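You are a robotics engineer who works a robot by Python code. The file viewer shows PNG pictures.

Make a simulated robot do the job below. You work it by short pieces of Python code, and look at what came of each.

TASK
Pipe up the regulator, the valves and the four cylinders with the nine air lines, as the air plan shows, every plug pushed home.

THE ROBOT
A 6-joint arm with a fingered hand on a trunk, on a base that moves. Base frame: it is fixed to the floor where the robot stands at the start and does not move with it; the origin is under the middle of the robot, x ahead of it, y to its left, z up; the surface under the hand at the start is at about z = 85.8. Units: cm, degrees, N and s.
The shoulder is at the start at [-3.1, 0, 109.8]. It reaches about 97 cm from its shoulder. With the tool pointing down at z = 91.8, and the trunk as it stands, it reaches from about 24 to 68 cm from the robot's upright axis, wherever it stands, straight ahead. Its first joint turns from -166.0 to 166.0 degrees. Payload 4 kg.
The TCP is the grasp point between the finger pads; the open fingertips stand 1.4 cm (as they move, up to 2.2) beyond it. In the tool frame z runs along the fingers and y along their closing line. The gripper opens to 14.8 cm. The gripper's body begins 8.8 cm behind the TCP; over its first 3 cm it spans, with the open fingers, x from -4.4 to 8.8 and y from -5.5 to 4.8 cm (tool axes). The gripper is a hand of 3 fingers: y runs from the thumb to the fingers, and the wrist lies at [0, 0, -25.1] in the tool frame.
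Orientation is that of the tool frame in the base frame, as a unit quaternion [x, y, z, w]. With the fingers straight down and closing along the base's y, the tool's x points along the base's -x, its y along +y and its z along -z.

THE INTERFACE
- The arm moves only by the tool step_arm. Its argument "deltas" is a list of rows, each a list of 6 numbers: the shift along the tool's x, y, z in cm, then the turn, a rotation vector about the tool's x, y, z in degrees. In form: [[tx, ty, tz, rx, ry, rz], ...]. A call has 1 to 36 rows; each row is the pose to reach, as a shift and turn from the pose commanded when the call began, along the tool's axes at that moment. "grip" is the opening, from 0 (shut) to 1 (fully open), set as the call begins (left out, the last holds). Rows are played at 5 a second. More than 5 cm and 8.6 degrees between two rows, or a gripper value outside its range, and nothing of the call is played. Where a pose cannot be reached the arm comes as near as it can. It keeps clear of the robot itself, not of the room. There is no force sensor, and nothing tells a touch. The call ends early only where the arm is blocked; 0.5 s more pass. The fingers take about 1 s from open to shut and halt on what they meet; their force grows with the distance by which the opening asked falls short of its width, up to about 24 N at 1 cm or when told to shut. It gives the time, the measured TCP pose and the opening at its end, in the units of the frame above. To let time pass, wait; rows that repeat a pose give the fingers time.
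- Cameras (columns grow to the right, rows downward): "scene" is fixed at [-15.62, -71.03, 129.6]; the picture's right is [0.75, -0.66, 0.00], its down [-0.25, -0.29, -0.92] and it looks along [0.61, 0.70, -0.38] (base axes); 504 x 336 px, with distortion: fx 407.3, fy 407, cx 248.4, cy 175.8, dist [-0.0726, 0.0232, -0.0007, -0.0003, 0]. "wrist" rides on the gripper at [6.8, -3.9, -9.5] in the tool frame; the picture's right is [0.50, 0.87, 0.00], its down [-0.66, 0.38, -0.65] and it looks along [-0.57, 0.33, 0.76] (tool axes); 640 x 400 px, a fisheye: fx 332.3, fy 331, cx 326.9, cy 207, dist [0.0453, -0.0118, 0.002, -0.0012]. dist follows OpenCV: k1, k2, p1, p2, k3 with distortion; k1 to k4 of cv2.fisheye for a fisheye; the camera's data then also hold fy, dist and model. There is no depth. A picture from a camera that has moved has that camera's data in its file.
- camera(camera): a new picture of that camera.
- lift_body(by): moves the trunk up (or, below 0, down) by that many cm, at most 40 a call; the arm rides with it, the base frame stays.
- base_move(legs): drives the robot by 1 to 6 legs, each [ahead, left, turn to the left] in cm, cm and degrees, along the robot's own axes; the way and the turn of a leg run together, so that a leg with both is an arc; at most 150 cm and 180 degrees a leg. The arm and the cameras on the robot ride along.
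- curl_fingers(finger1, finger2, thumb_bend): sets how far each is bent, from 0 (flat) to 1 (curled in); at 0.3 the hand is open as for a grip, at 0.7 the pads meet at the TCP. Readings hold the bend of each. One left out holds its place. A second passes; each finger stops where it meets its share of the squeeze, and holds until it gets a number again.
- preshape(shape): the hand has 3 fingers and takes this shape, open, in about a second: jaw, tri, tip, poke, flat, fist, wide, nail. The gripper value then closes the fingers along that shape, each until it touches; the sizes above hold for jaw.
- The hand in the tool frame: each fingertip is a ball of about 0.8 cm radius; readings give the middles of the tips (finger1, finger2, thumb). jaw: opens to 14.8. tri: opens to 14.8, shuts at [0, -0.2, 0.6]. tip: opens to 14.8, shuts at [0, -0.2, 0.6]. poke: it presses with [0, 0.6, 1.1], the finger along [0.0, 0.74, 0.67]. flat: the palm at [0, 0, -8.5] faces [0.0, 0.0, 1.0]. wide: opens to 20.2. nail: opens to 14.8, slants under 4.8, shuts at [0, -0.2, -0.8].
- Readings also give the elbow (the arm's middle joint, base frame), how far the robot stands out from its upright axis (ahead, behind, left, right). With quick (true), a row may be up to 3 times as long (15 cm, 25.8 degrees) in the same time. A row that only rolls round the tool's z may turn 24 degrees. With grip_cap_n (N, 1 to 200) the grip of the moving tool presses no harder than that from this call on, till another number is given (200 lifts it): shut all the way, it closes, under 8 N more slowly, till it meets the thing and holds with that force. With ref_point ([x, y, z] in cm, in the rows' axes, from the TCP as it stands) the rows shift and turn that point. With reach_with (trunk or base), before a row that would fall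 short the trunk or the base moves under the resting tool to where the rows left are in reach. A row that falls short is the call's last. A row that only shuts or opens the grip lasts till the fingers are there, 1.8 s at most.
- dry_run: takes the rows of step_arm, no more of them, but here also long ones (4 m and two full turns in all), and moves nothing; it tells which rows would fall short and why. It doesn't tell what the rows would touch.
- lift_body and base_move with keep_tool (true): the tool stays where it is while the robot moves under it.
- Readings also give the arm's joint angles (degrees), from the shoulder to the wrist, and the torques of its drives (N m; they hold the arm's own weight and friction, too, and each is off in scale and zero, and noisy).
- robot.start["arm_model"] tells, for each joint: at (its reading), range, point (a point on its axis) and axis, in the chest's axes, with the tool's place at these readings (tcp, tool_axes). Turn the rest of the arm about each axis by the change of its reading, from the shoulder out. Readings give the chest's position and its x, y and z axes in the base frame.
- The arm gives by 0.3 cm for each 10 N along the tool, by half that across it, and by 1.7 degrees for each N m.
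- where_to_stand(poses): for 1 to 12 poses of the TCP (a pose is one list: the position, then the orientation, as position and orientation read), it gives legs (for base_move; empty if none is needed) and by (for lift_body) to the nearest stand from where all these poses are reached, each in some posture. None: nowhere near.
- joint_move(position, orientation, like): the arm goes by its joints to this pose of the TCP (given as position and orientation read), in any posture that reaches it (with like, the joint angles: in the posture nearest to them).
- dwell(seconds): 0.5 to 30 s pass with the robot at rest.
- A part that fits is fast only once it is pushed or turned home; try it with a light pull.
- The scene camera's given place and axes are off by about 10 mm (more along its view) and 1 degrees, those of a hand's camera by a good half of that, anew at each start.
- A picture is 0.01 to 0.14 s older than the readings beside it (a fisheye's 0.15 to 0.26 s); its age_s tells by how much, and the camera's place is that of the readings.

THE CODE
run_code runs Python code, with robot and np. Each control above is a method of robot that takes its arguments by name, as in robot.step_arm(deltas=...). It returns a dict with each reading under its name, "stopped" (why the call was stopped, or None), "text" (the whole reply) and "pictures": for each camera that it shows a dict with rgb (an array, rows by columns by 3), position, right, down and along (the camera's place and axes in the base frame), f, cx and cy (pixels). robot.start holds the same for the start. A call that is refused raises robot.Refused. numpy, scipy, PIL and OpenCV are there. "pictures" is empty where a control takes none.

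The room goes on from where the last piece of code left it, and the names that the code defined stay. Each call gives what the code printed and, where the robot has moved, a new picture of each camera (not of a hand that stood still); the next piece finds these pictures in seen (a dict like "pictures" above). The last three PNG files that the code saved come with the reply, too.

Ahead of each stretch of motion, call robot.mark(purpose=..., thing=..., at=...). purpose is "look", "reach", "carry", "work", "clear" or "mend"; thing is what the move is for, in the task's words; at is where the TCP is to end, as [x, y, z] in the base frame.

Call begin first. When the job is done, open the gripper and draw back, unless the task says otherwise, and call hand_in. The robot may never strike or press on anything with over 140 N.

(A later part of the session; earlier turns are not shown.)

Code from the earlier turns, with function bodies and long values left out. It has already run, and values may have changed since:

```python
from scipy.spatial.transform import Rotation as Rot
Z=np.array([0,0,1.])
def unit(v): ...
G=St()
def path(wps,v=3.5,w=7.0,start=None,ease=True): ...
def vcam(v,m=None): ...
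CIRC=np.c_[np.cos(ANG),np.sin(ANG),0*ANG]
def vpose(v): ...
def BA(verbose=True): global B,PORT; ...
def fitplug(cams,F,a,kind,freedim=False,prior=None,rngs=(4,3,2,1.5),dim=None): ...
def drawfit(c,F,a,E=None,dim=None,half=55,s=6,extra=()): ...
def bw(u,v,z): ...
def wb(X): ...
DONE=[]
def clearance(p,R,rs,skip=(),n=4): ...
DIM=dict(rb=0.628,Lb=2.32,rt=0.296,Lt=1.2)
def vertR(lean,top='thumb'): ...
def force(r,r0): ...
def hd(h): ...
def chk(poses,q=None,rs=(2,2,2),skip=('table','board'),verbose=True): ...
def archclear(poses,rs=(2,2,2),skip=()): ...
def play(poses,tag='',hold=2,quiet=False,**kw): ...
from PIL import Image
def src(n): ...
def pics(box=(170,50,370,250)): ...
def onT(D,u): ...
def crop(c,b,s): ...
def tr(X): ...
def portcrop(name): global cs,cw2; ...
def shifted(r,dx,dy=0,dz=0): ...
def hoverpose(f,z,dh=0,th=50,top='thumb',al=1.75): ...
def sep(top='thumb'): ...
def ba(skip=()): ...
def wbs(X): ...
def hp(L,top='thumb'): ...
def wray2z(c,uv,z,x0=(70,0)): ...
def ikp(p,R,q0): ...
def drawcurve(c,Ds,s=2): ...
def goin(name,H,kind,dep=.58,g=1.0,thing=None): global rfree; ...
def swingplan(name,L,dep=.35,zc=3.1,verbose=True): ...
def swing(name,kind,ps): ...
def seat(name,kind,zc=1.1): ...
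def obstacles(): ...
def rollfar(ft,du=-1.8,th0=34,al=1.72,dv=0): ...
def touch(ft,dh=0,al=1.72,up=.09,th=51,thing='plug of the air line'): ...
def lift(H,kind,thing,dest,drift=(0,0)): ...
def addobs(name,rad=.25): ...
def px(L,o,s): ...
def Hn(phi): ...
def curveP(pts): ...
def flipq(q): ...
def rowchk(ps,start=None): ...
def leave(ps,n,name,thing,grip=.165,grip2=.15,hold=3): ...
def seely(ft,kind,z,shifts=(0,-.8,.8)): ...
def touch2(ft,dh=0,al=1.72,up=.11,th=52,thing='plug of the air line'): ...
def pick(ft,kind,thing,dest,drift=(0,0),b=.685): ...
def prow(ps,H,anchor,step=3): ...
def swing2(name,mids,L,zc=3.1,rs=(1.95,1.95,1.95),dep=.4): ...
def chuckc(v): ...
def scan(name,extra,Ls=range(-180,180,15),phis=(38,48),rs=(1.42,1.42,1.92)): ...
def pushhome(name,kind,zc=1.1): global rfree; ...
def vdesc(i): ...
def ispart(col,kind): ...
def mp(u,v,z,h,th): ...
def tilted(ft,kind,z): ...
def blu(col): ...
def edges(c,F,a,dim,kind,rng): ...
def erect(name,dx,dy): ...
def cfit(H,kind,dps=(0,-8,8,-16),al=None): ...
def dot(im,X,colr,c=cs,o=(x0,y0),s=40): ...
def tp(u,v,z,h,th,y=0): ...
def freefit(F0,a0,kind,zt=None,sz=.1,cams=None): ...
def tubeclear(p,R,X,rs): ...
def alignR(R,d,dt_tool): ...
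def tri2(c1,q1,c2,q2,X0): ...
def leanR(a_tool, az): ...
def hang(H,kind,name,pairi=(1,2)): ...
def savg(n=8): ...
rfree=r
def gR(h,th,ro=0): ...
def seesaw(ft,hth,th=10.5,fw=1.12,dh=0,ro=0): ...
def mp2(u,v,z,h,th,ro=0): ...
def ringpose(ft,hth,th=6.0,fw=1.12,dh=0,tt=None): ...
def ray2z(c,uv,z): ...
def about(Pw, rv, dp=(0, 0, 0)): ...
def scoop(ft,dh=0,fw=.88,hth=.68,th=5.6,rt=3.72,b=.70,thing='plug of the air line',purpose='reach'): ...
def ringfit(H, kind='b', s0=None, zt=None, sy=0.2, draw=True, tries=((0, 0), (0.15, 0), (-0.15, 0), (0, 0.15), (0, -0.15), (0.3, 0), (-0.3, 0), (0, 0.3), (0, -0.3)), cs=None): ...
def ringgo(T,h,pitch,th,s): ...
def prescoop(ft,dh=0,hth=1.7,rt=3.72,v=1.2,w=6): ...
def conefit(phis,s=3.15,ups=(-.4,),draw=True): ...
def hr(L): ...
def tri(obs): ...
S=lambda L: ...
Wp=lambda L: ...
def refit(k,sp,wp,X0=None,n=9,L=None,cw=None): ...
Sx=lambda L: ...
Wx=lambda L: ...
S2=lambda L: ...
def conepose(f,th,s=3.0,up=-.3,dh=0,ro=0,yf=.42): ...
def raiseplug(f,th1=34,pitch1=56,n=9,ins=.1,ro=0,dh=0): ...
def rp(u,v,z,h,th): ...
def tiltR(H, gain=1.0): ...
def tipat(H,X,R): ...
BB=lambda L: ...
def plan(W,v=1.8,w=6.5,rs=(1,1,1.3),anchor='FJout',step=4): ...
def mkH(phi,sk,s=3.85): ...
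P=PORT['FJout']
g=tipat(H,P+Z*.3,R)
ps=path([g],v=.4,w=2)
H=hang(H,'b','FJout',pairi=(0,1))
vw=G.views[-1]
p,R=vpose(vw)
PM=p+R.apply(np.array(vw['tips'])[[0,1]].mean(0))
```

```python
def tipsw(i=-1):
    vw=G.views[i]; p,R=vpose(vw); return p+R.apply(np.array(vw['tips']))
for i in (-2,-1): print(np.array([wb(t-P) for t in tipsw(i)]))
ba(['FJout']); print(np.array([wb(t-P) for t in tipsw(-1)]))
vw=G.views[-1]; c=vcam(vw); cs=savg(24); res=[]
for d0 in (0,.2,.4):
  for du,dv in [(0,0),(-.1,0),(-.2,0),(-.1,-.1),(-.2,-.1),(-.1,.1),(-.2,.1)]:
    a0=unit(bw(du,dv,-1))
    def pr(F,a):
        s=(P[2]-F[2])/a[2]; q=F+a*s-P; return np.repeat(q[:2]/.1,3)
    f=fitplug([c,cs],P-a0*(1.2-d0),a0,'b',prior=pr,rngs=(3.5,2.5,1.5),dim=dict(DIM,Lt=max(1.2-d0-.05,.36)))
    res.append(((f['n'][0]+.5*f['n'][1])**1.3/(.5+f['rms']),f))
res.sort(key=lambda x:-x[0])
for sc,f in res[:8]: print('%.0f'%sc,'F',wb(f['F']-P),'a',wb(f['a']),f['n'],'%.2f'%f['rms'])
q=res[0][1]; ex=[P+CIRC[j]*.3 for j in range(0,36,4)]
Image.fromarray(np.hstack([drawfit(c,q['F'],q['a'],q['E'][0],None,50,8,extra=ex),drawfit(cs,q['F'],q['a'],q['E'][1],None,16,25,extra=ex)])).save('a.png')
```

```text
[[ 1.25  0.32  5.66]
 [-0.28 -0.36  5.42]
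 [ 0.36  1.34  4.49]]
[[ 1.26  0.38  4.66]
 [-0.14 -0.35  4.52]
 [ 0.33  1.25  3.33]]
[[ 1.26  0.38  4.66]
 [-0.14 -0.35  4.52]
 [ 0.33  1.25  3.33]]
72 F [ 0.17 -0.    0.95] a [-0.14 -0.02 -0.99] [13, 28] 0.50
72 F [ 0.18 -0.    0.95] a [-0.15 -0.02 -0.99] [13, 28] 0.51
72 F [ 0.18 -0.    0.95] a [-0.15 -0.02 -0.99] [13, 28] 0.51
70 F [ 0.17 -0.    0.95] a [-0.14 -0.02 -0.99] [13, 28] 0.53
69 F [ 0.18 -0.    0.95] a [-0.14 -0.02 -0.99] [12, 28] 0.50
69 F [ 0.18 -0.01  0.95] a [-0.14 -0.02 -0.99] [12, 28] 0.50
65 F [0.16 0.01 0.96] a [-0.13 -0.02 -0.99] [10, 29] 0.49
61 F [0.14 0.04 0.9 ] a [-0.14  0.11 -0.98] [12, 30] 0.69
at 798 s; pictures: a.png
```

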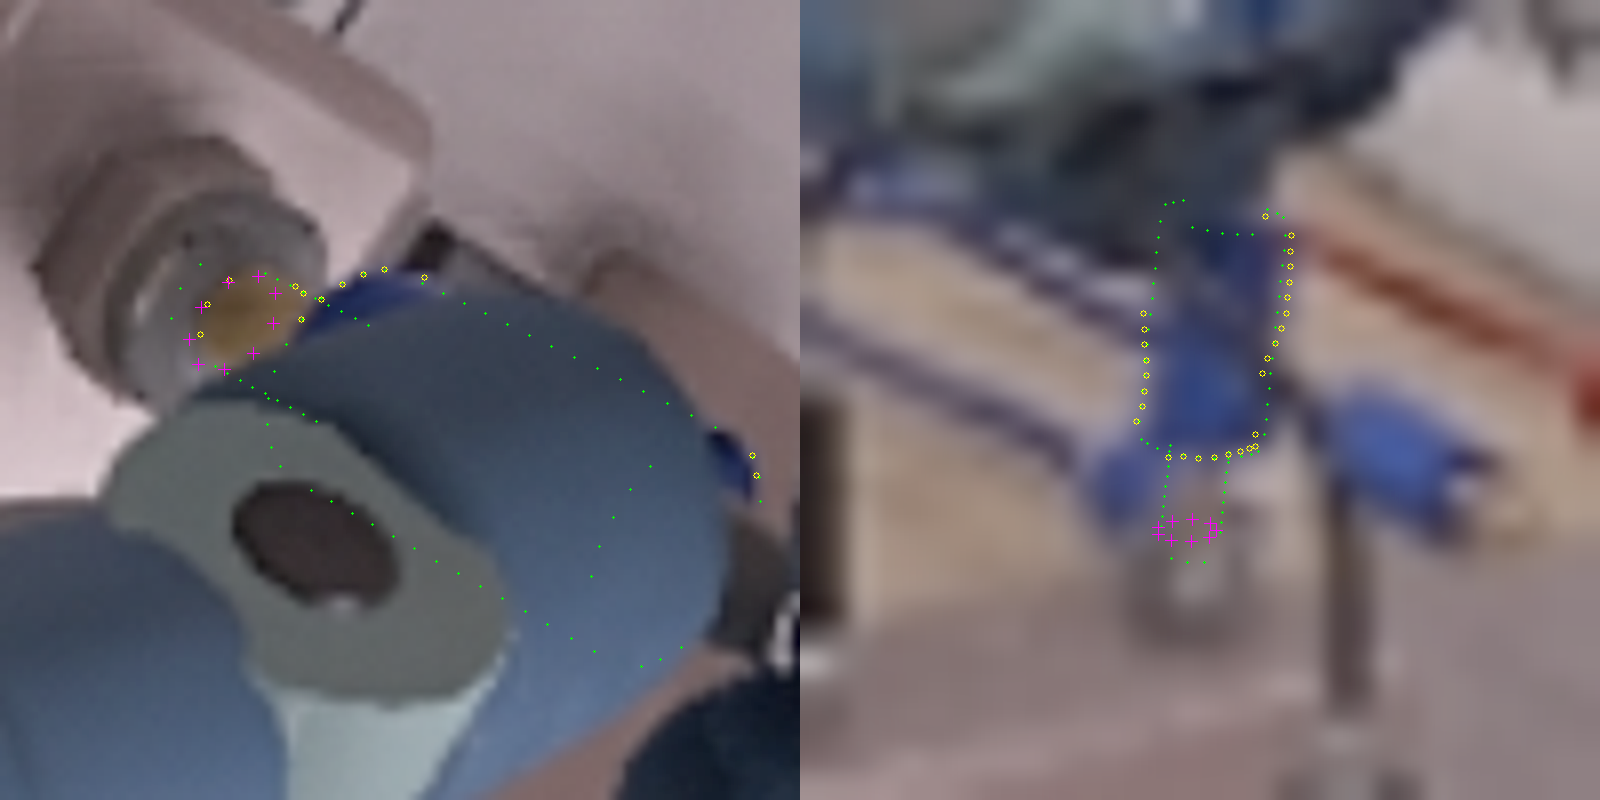

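```python
def fit2(name,kind,tilts=((0,0),(-.1,0),(.1,0),(0,.1),(0,-.1)),deps=(.2,.4,.6,.8)):
    P=PORT[name]; vw=G.views[-1]; c=vcam(vw); cs=savg(16); res=[]
    def pr(F,a):
        s=(P[2]-F[2])/a[2]; q=F+a*s-P; return np.repeat(q[:2]/.1,3)
    for d0 in deps:
        for du,dv in tilts:
            a0=unit(bw(du,dv,-1)); f=fitplug([c,cs],P-a0*(1.2-d0),a0,kind,prior=pr,rngs=(3.5,2.5,1.5),dim=dict(DIM,Lt=max(1.2-d0-.05,.36)))
            res.append(((f['n'][0]+.5*f['n'][1])**1.3/(.5+f['rms']),f))
    res.sort(key=lambda x:-x[0])
    for sc,f in res[:3]: print('%.0f'%sc,'F',wb(f['F']-P),'a',wb(f['a']),f['n'],'%.2f'%f['rms'])
    q=res[0][1]; ex=[P+CIRC[j]*.3 for j in range(0,36,4)]
    Image.fromarray(np.hstack([drawfit(c,q['F'],q['a'],q['E'][0],None,50,8,extra=ex),drawfit(cs,q['F'],q['a'],q['E'][1],None,16,25,extra=ex)])).save('a.png')
    print('tips',[wb(t-P) for t in tipsw()]); return q
pa=G.p+bw(-.5,0,-.15); pb=pa+bw(-.08,0,-.5)
ps=path([(pa,G.R),(pb,G.R)],v=.25,ease=False); chk(ps)
robot.mark(purpose='work',thing='enter the plug into FRONT JAW OUT',at=pb.tolist())
play(ps,tag='press',hold=2); print(force(G.r,rfree),sep()); q=fit2('FJout','b')
```

```text
rows 5 end q [-29.  35.   0. 121. -71.  52. 172.] min margin [135.  83.  99.  26.  93.  62.   0.] min q6 52 max step 0 err 0.00 clear ((1.53, 'f2.2', 'P_FJin'), 4)
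t 799.8 pos [43.63, 4.33, 95.07] err [0.02 0.16 0.21] rot err [0.01 0.1  0.06] gap 0.3 stopped None
  tips [[0.6, 0.28, 0.79], [-0.9, 0.43, 0.43], [0.02, -1.39, 0.66]] bend [0.69, 0.69, 0.67] 
  q [-29.4, 35.0, 0.0, 121.2, -70.5, 52.4, 171.4] tau [-0.65, -17.08, -0.08, -2.7, -0.09, 0.18, 0.15]
[ 1.04 -0.46  1.36] 1.55
81 F [ 0.07 -0.12  0.77] a [-0.05  0.14 -0.99] [13, 31] 0.46
76 F [ 0.06 -0.05  0.62] a [-0.06  0.1  -0.99] [10, 32] 0.41
75 F [ 0.06 -0.05  0.62] a [-0.06  0.1  -0.99] [10, 32] 0.42
tips [array([0.58, 0.19, 3.88]), array([-0.89, -0.3 ,  3.92]), array([-0.24,  1.21,  2.7 ])]
at 800 s; pictures: scene, wrist, a.png
```

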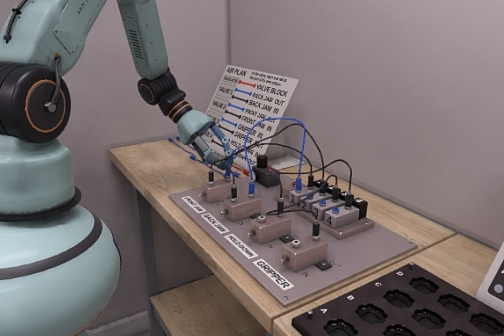

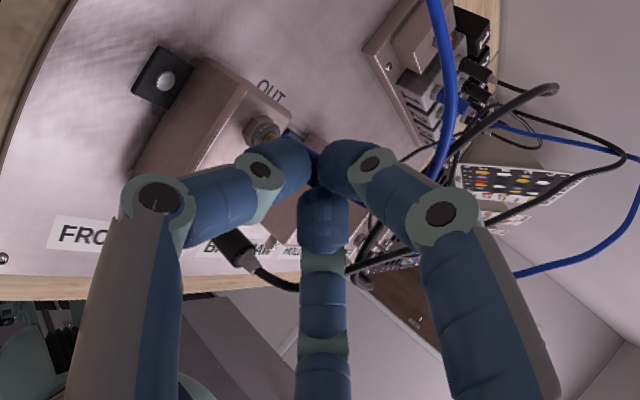

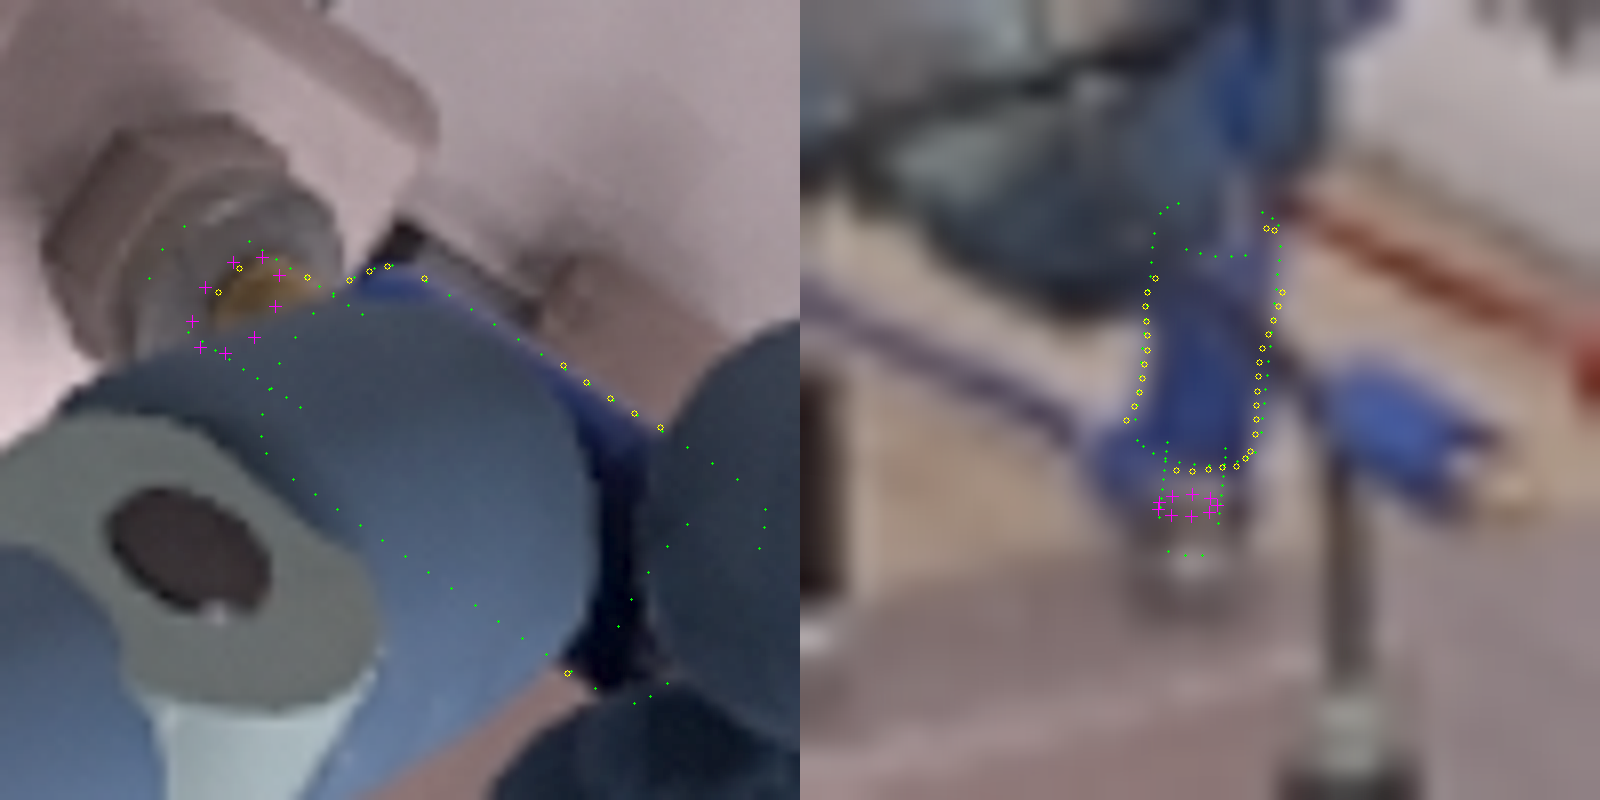

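```python
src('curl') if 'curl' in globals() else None
robot.mark(purpose='mend',thing='pinch on the plug in FRONT JAW OUT',at=G.p.tolist())
r=robot.curl_fingers(finger1=.675,finger2=.675,thumb_bend=.657); 
r=play([(G.p+bw(.1,0,.05),G.R)],tag='ease',hold=1); print(force(G.r,rfree),sep()); q=fit2('FJout','b')
```

```text
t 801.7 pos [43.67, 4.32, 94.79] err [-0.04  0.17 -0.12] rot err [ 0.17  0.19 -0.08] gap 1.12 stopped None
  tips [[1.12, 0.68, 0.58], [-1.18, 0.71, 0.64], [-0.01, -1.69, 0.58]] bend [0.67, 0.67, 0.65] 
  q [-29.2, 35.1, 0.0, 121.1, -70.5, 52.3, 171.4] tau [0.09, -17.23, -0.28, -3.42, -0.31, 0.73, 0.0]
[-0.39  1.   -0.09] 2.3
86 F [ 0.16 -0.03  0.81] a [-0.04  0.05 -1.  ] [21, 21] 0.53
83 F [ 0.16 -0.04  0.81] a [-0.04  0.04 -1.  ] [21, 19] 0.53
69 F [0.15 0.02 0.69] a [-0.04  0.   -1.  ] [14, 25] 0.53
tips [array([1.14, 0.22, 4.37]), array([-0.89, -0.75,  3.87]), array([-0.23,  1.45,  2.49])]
at 802 s; pictures: scene, wrist, a.png
```

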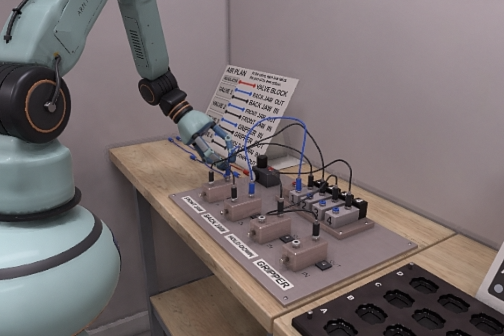

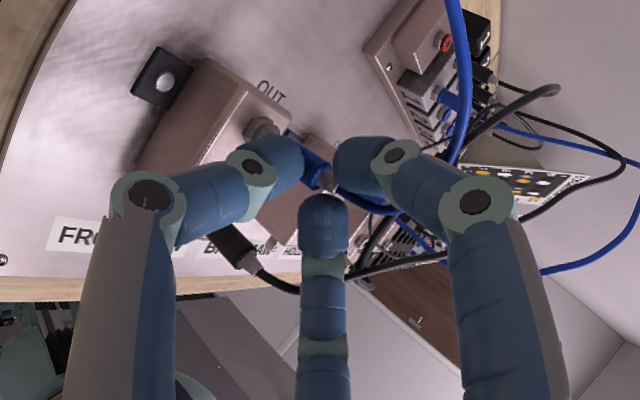

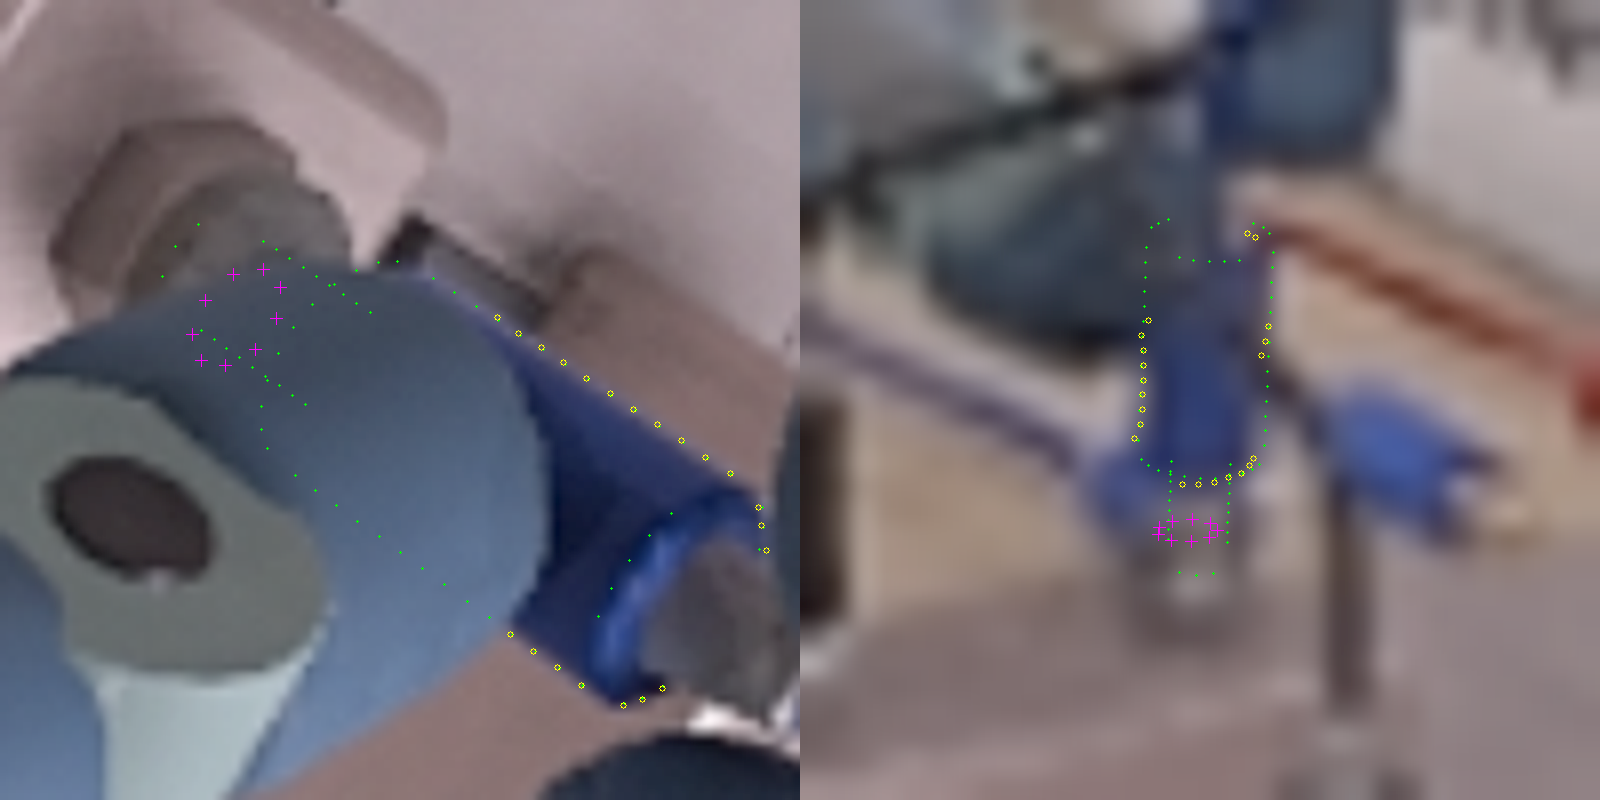

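```python
rfree=G.r
robot.mark(purpose='work',thing='press the plug into FRONT JAW OUT',at=(G.p-Z*.6).tolist())
r=robot.curl_fingers(finger1=.695,finger2=.695)
pb=G.p+bw(0,-.05,-.65)
ps=path([(pb,G.R)],v=.25,ease=False); chk(ps)
play(ps,tag='press',hold=2); print(force(G.r,rfree),sep()); q=fit2('FJout','b')
ps=swingplan('FJout',120,dep=.6,zc=2.95)
```

```text
rows 3 end q [-29.  36.   0. 121. -72.  52. 173.] min margin [135.  82.  99.  26.  92.  63.  -1.] min q6 52 max step 0 err 0.00 clear ((1.05, 'th.2', 'c_FJout'), 2)
t 804.3 pos [43.63, 4.18, 94.58] err [-0.07  0.08  0.32] rot err [-0.22  0.23  0.08] gap 0.57 stopped None
  tips [[0.92, 0.2, 0.7], [-0.79, 0.4, 0.62], [-0.01, -1.69, 0.58]] bend [0.69, 0.68, 0.65] 
  q [-29.3, 35.8, 0.0, 120.9, -70.8, 52.4, 171.8] tau [-0.04, -13.76, -0.08, -2.34, 0.1, -1.06, 0.08]
[-0.7  -0.79  9.86] 1.72
70 F [-0.    0.    0.46] a [-0.02  0.02 -1.  ] [10, 26] 0.34
70 F [-0.    0.    0.46] a [-0.02  0.01 -1.  ] [10, 26] 0.35
68 F [0.   0.   0.46] a [-0.02  0.02 -1.  ] [10, 26] 0.36
tips [array([0.81, 0.37, 3.55]), array([-0.72, -0.4 ,  3.39]), array([-0.36,  1.41,  2.13])]
plug [0.23, 0.31, 0.38, 0.44, 0.46, 0.47, 0.49, 0.51, 0.52] (1.31, 'f2.1', 'P_FJin') [(-1.1, 'f2.0', 'K1', 6), (-0.1, 'f2.1', 'K2', 0)]
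rows 9 end q [ -5.  28.   0. 115.  -1.  32.  75.] min margin [136.  84.  99.  25.  94.  66.   3.] min q6 28 max step 17 err 0.02 clear ((1.3, 'f2.1', 'P_FJin'), 0)
at 805 s; pictures: scene, wrist, a.png
```

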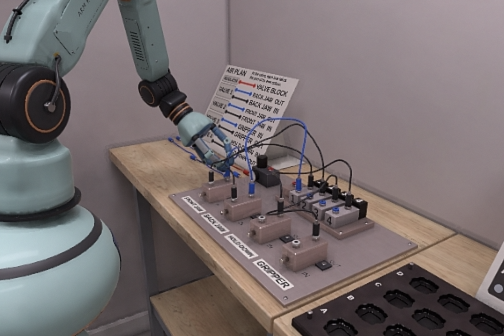

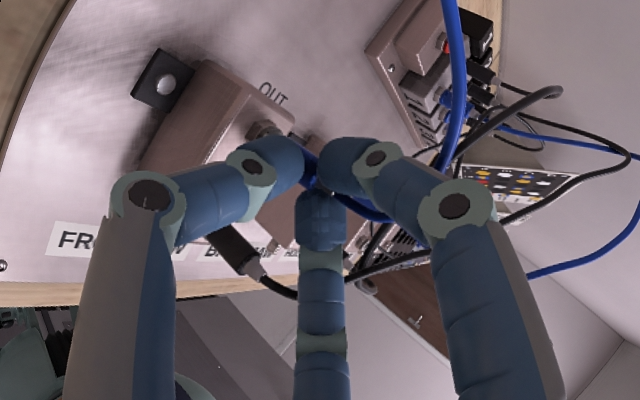

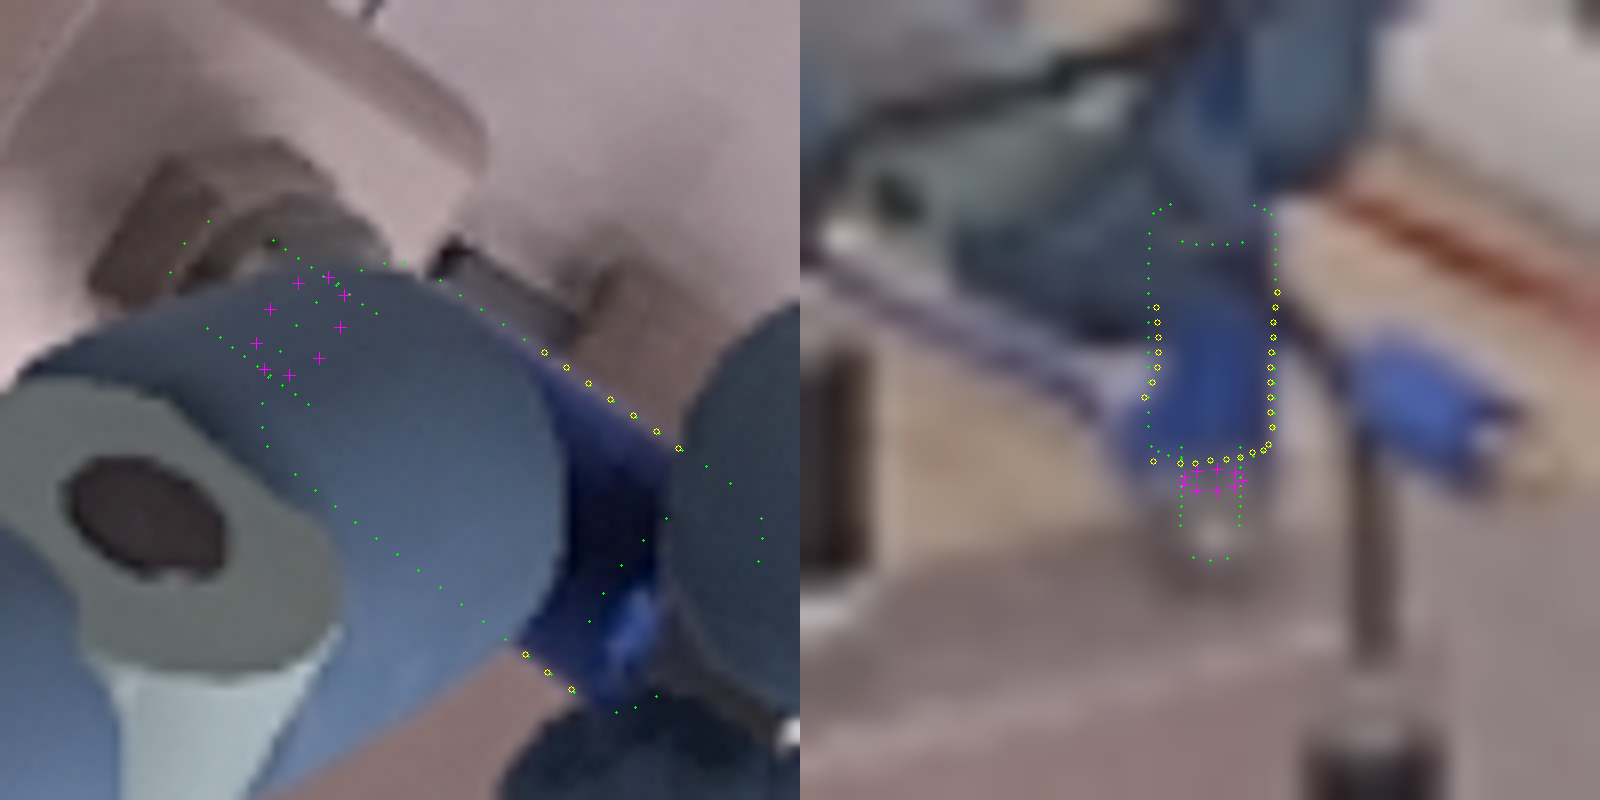

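```python
for L in (90,105,120,135,150,165,180):
    R1=vertR(hd(L)); pp=[(P+Z*z,R1) for z in (2.95,2.0)]
    print(L,archclear(pp)[:3],clearance(P+Z*1.9,R1,[2.05]*3,skip=('c_FJout',),n=2))
```

```text
90 [(-0.9, 'f1.0', 'K2', 1), (-0.5, 'f1.0', 'K1', 1), (2.0, 'palm', 'B1', 0)] [(0.57, 'f2.1', 'P_FJin'), (1.53, 'f2.2', 'FJ')]
105 [(-1.3, 'f1.0', 'K1', 1), (-0.2, 'palm', 'K2', 1), (2.8, 'palm', 'B1', 0)] [(1.47, 'f2.2', 'P_FJin'), (1.53, 'f2.2', 'FJ')]
120 [(-0.6, 'f2.0', 'K1', 0), (0.3, 'body', 'K2', 1), (3.1, 'body', 'B1', 1)] [(1.53, 'f2.2', 'FJ'), (2.3, 'f2.2', 'P_FJin')]
135 [(0.3, 'body', 'K2', 1), (0.5, 'f2.0', 'K1', 1), (2.4, 'palm', 'B1', 1)] [(1.47, 'th.2', 'P_FJin'), (1.53, 'th.2', 'FJ')]
150 [(0.3, 'body', 'K2', 1), (1.4, 'f2.0', 'K1', 1), (1.7, 'f2.0', 'B1', 0)] [(0.57, 'th.1', 'P_FJin'), (1.53, 'th.2', 'FJ')]
165 [(-0.1, 'th.1', 'K2', 0), (1.3, 'f2.0', 'B1', 0), (1.6, 'f2.0', 'K1', 1)] [(-0.26, 'th.1', 'P_FJin'), (1.43, 'th.2', 'c_FJin')]
180 [(-1.1, 'th.1', 'K2', 1), (1.2, 'f2.0', 'K1', 1), (1.2, 'palm', 'B1', 1)] [(-0.63, 'th.1', 'P_FJin'), (1.37, 'th.2', 'c_FJin')]
at 805 s; pictures: none, as the robot has not moved
```

```python
ps=swingplan('FJout',130,dep=.7,zc=2.9); f=swing('FJout','b',ps)
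```

```text
plug [0.22, 0.3, 0.36, 0.42, 0.44, 0.45, 0.47, 0.49, 0.51, 0.52] (1.34, 'f2.1', 'P_FJin') [(-0.9, 'f2.1', 'K1', 6), (-0.1, 'f2.1', 'K2', 0)]
rows 10 end q [ -5.  28.   0. 116.  -1.  32.  65.] min margin [136.  84.  99.  24.  94.  66.   3.] min q6 27 max step 17 err 0.01 clear ((1.33, 'f2.1', 'P_FJin'), 0)
t 807.6 pos [43.91, 3.66, 93.79] err [0.03 0.11 0.09] rot err [0.25 0.05 0.03] gap 2.62 stopped None
  tips [[1.82, 1.12, 0.59], [-1.86, 0.98, 0.51], [0.02, -2.03, 0.63]] bend [0.63, 0.63, 0.63] 
  q [-4.6, 28.2, 0.0, 115.7, 0.0, 31.6, 64.1] tau [0.68, -17.32, 0.0, -4.58, -0.03, -0.23, 0.01]
gap 0.58 axis [-0.05 -0.01 -1.  ] tilt 3.0 at port [ 0.02 -0.01] [45] rms 0.36 sd [0.01 0.02 0.04 0.01 0.01] | tool F [-0.13  0.06  2.33] [-0.05 -0.03  1.  ]
TCP-port [0.1  0.11 2.91]
at 812 s; pictures: scene, wrist, a.png, b.png
```

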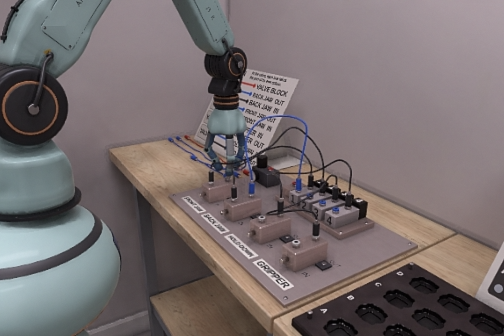

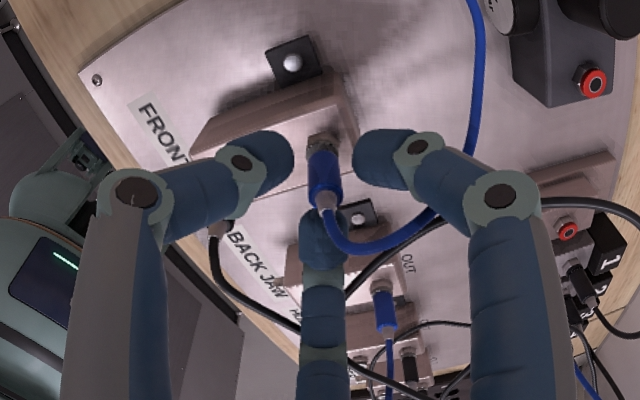

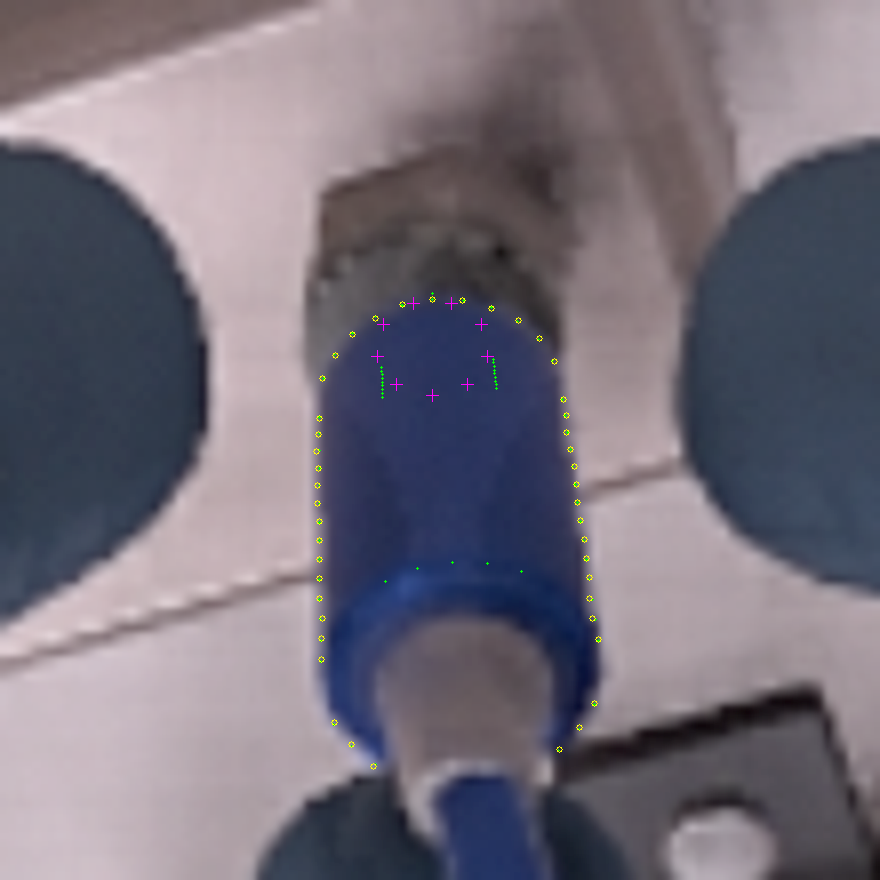

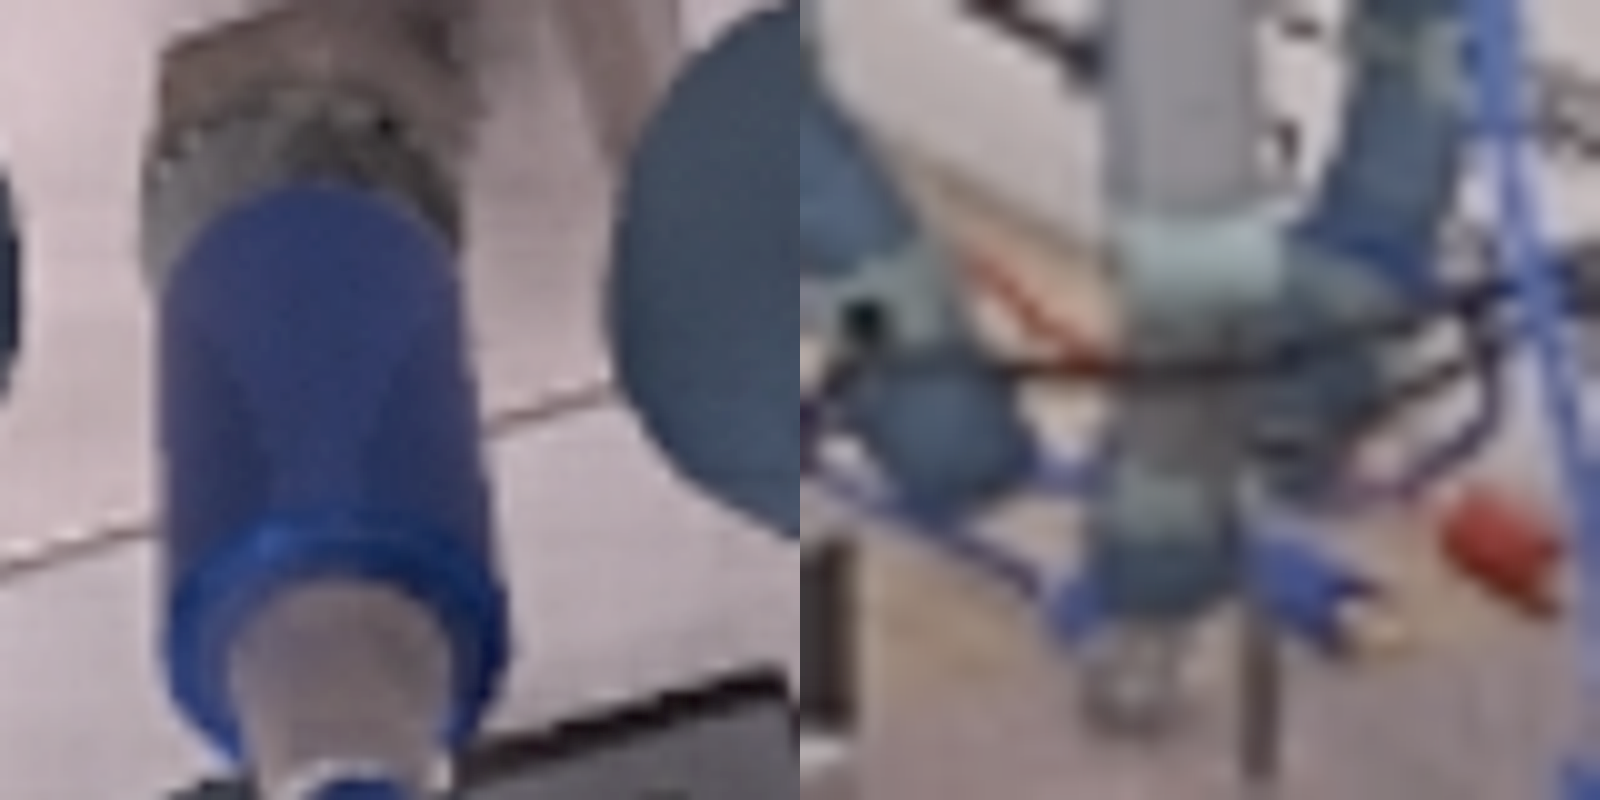

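```python
seat('FJout','b')
```

```text
t 815.3 pos [43.68, 3.86, 92.91] err [0.01 0.15 1.01] rot err [-0.1  -0.41 -0.08] gap 0.67 stopped None
  tips [[0.94, 0.43, 0.57], [-1.1, 0.62, 0.61], [0.01, -0.94, 0.39]] bend [0.69, 0.68, 0.68] 
  q [-4.8, 29.0, 0.0, 116.3, -0.4, 29.8, 64.8] tau [0.0, -3.47, 0.11, 2.95, 0.07, 0.62, 0.05]
  cmd 1.10 TCP over port 2.11 force [ 3.14 -0.38 28.95]
  cmd 2.73 TCP over port 2.42 force [ 2.57 -2.97 -8.72]
at 817 s; pictures: scene, wrist, a.png, b.png
```

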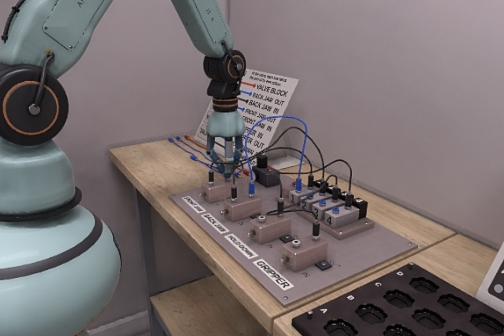

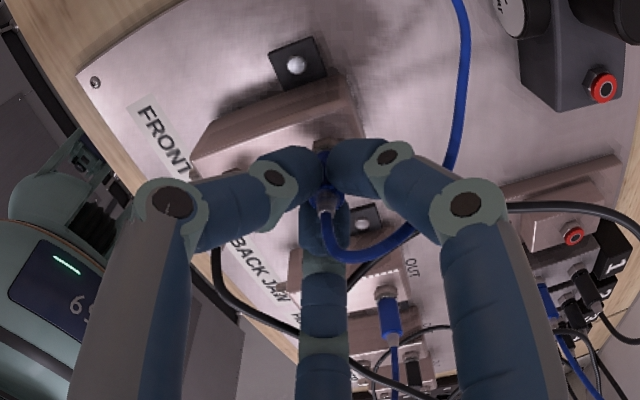

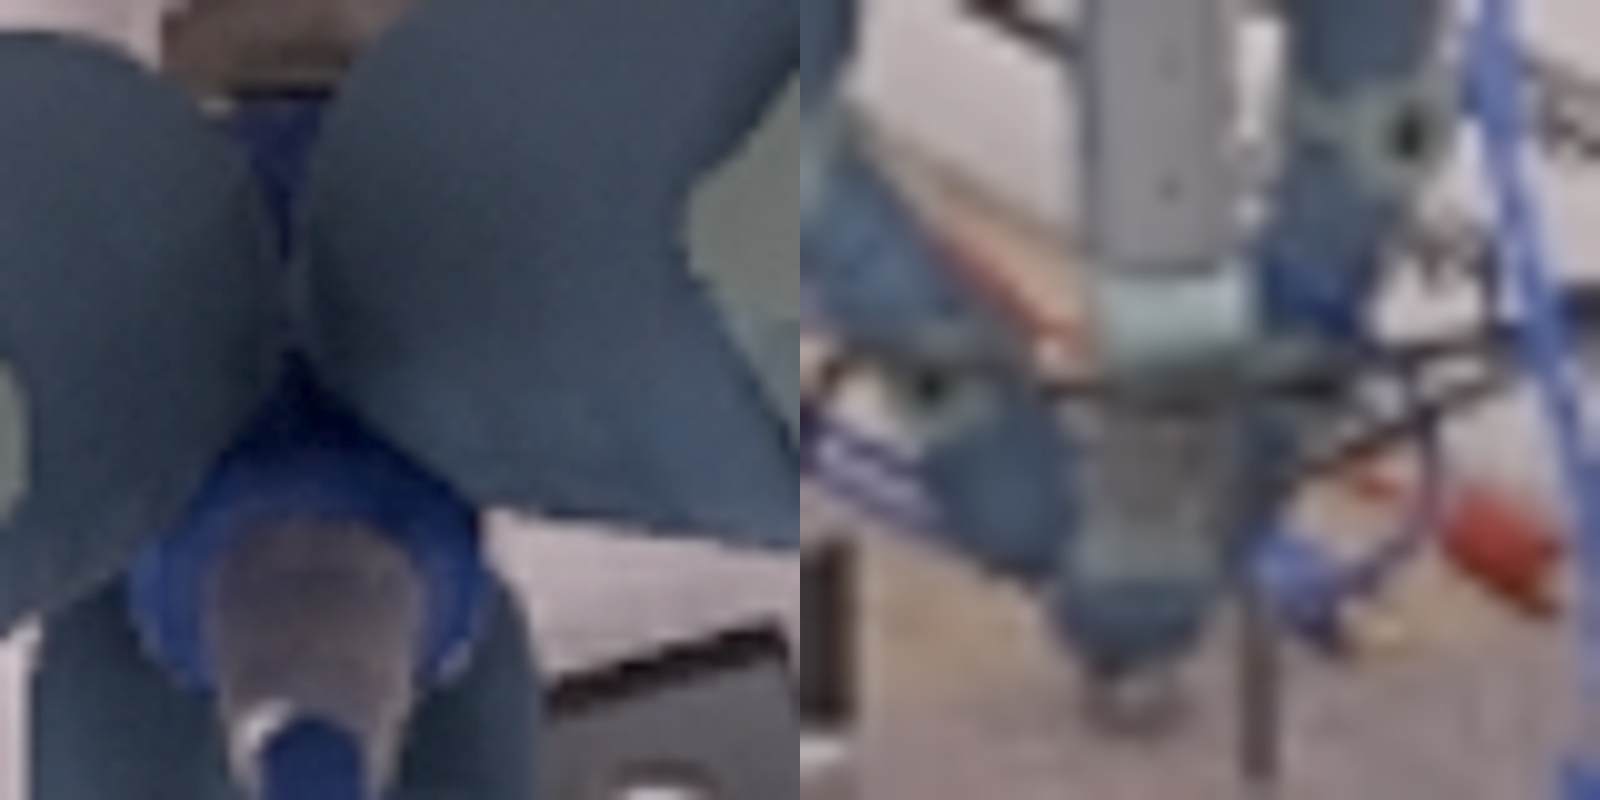

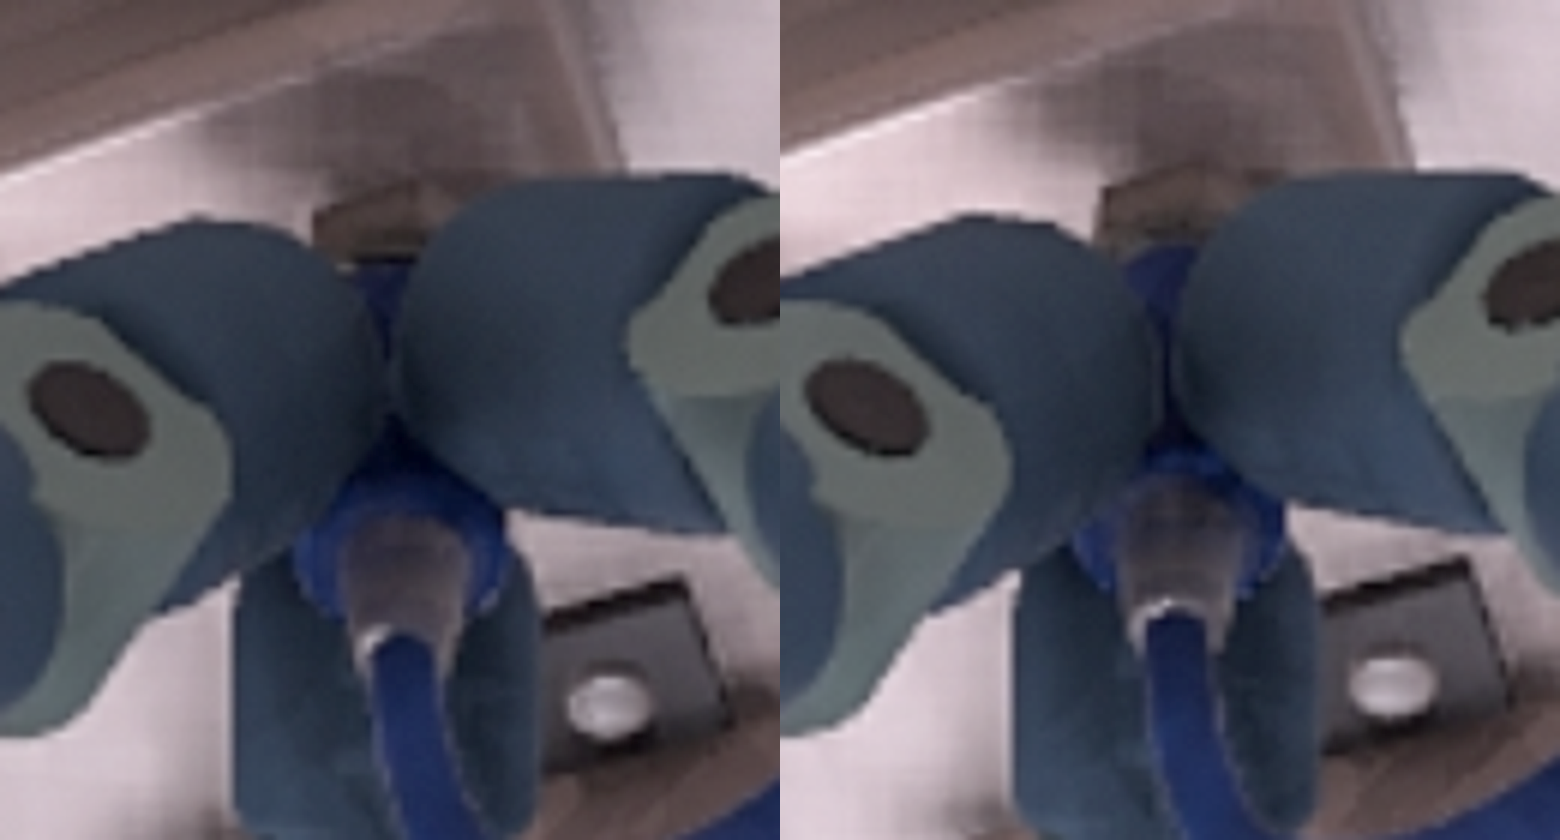

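```python
DONE.append('FJout'); D0=list(DONE); print(DONE)
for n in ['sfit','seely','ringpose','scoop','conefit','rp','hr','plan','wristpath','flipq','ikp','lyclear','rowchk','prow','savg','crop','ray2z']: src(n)
cs=savg(24); Image.fromarray(crop(cs,(150,120,270,190),12)).save('s.png')
```

```text
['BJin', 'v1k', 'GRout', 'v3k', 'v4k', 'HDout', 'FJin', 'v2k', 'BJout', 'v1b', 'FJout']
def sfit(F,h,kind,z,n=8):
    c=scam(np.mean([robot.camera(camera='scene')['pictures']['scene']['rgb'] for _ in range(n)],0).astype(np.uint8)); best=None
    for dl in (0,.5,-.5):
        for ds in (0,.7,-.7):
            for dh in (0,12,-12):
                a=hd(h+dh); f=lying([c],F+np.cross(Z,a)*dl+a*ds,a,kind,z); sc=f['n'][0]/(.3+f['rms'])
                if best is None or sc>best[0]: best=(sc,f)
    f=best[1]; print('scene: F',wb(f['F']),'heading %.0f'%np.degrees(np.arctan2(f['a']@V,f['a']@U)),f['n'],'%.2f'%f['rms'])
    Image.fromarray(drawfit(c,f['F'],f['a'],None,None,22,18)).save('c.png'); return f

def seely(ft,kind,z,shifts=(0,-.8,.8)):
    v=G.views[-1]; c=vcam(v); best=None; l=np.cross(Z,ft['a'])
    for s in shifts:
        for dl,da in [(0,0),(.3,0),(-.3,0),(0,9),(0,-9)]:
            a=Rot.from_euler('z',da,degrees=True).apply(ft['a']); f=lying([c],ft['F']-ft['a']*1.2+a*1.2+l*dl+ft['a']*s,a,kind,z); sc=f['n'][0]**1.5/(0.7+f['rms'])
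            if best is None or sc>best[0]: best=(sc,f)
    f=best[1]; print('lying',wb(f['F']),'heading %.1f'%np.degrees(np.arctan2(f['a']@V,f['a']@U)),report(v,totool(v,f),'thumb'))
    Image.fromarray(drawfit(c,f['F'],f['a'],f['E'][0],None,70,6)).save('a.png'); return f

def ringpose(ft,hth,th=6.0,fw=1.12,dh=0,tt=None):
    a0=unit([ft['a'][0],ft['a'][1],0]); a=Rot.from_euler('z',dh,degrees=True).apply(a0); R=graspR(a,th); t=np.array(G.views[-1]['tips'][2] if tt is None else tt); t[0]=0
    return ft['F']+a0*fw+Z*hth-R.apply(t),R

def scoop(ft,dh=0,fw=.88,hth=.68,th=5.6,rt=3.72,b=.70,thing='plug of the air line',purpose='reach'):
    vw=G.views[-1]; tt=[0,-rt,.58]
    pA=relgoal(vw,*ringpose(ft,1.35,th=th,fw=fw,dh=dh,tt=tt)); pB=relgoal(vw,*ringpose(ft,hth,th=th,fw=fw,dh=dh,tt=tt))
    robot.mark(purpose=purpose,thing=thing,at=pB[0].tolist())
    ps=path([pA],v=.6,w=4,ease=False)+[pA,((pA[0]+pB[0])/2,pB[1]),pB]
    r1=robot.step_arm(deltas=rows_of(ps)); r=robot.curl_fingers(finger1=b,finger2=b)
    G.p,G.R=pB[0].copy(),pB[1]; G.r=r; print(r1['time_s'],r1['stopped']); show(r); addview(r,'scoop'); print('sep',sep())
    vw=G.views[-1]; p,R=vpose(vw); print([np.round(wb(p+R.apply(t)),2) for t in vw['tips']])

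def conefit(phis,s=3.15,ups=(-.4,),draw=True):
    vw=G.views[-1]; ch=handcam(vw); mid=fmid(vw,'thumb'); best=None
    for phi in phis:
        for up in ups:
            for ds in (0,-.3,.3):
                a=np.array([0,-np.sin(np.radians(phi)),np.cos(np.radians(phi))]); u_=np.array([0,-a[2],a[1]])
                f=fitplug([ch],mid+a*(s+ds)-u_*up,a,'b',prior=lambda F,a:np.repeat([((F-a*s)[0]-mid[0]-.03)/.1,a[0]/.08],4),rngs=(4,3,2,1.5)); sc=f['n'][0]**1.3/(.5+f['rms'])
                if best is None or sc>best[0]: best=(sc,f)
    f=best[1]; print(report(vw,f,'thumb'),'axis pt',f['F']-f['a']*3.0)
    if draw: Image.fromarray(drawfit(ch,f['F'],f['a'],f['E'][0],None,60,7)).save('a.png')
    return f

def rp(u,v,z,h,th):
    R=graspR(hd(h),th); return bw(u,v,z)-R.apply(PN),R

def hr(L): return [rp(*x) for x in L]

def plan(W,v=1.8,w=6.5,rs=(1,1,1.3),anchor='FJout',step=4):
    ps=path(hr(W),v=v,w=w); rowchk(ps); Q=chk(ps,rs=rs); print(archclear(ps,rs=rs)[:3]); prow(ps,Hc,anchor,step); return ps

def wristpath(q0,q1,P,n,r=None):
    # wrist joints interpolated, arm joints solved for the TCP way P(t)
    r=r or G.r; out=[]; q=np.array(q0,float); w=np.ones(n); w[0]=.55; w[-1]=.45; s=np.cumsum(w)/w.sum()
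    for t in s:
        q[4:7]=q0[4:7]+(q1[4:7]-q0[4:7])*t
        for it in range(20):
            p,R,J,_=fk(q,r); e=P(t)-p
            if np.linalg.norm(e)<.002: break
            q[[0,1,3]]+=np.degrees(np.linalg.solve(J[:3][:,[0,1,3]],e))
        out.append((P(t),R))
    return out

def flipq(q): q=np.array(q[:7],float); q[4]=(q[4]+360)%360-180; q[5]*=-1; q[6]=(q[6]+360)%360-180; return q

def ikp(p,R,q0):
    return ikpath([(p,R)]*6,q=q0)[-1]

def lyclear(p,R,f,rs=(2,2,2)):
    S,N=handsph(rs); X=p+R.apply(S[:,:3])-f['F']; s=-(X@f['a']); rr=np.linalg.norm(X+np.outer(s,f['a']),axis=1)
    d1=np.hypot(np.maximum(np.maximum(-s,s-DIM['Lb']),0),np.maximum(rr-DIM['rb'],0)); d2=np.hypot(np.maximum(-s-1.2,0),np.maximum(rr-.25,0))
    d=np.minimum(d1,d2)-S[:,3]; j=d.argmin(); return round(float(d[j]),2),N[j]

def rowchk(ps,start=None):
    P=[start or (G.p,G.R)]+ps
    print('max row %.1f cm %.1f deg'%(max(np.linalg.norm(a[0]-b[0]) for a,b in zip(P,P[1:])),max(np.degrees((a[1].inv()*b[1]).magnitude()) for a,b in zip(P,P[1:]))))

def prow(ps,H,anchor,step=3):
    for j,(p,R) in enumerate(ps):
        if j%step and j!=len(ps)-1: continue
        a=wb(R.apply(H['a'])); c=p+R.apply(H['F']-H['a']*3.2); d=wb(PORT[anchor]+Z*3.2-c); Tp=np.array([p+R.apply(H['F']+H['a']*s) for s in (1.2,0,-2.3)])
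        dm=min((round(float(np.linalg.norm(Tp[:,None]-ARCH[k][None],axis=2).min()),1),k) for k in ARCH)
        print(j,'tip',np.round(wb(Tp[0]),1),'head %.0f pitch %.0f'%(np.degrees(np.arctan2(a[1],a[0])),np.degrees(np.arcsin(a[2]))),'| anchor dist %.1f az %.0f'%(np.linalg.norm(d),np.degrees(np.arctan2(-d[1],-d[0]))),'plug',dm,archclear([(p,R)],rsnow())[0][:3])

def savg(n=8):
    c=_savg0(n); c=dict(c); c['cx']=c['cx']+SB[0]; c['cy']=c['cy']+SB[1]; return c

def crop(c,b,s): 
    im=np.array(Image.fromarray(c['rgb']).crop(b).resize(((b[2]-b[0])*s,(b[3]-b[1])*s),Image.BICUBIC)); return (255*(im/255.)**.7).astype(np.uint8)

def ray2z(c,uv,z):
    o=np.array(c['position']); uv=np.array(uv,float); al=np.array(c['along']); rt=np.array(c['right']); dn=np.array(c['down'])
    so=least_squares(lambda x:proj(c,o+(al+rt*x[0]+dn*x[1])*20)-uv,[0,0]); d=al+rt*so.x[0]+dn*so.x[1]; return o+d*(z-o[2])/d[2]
at 817 s; pictures: s.png
```

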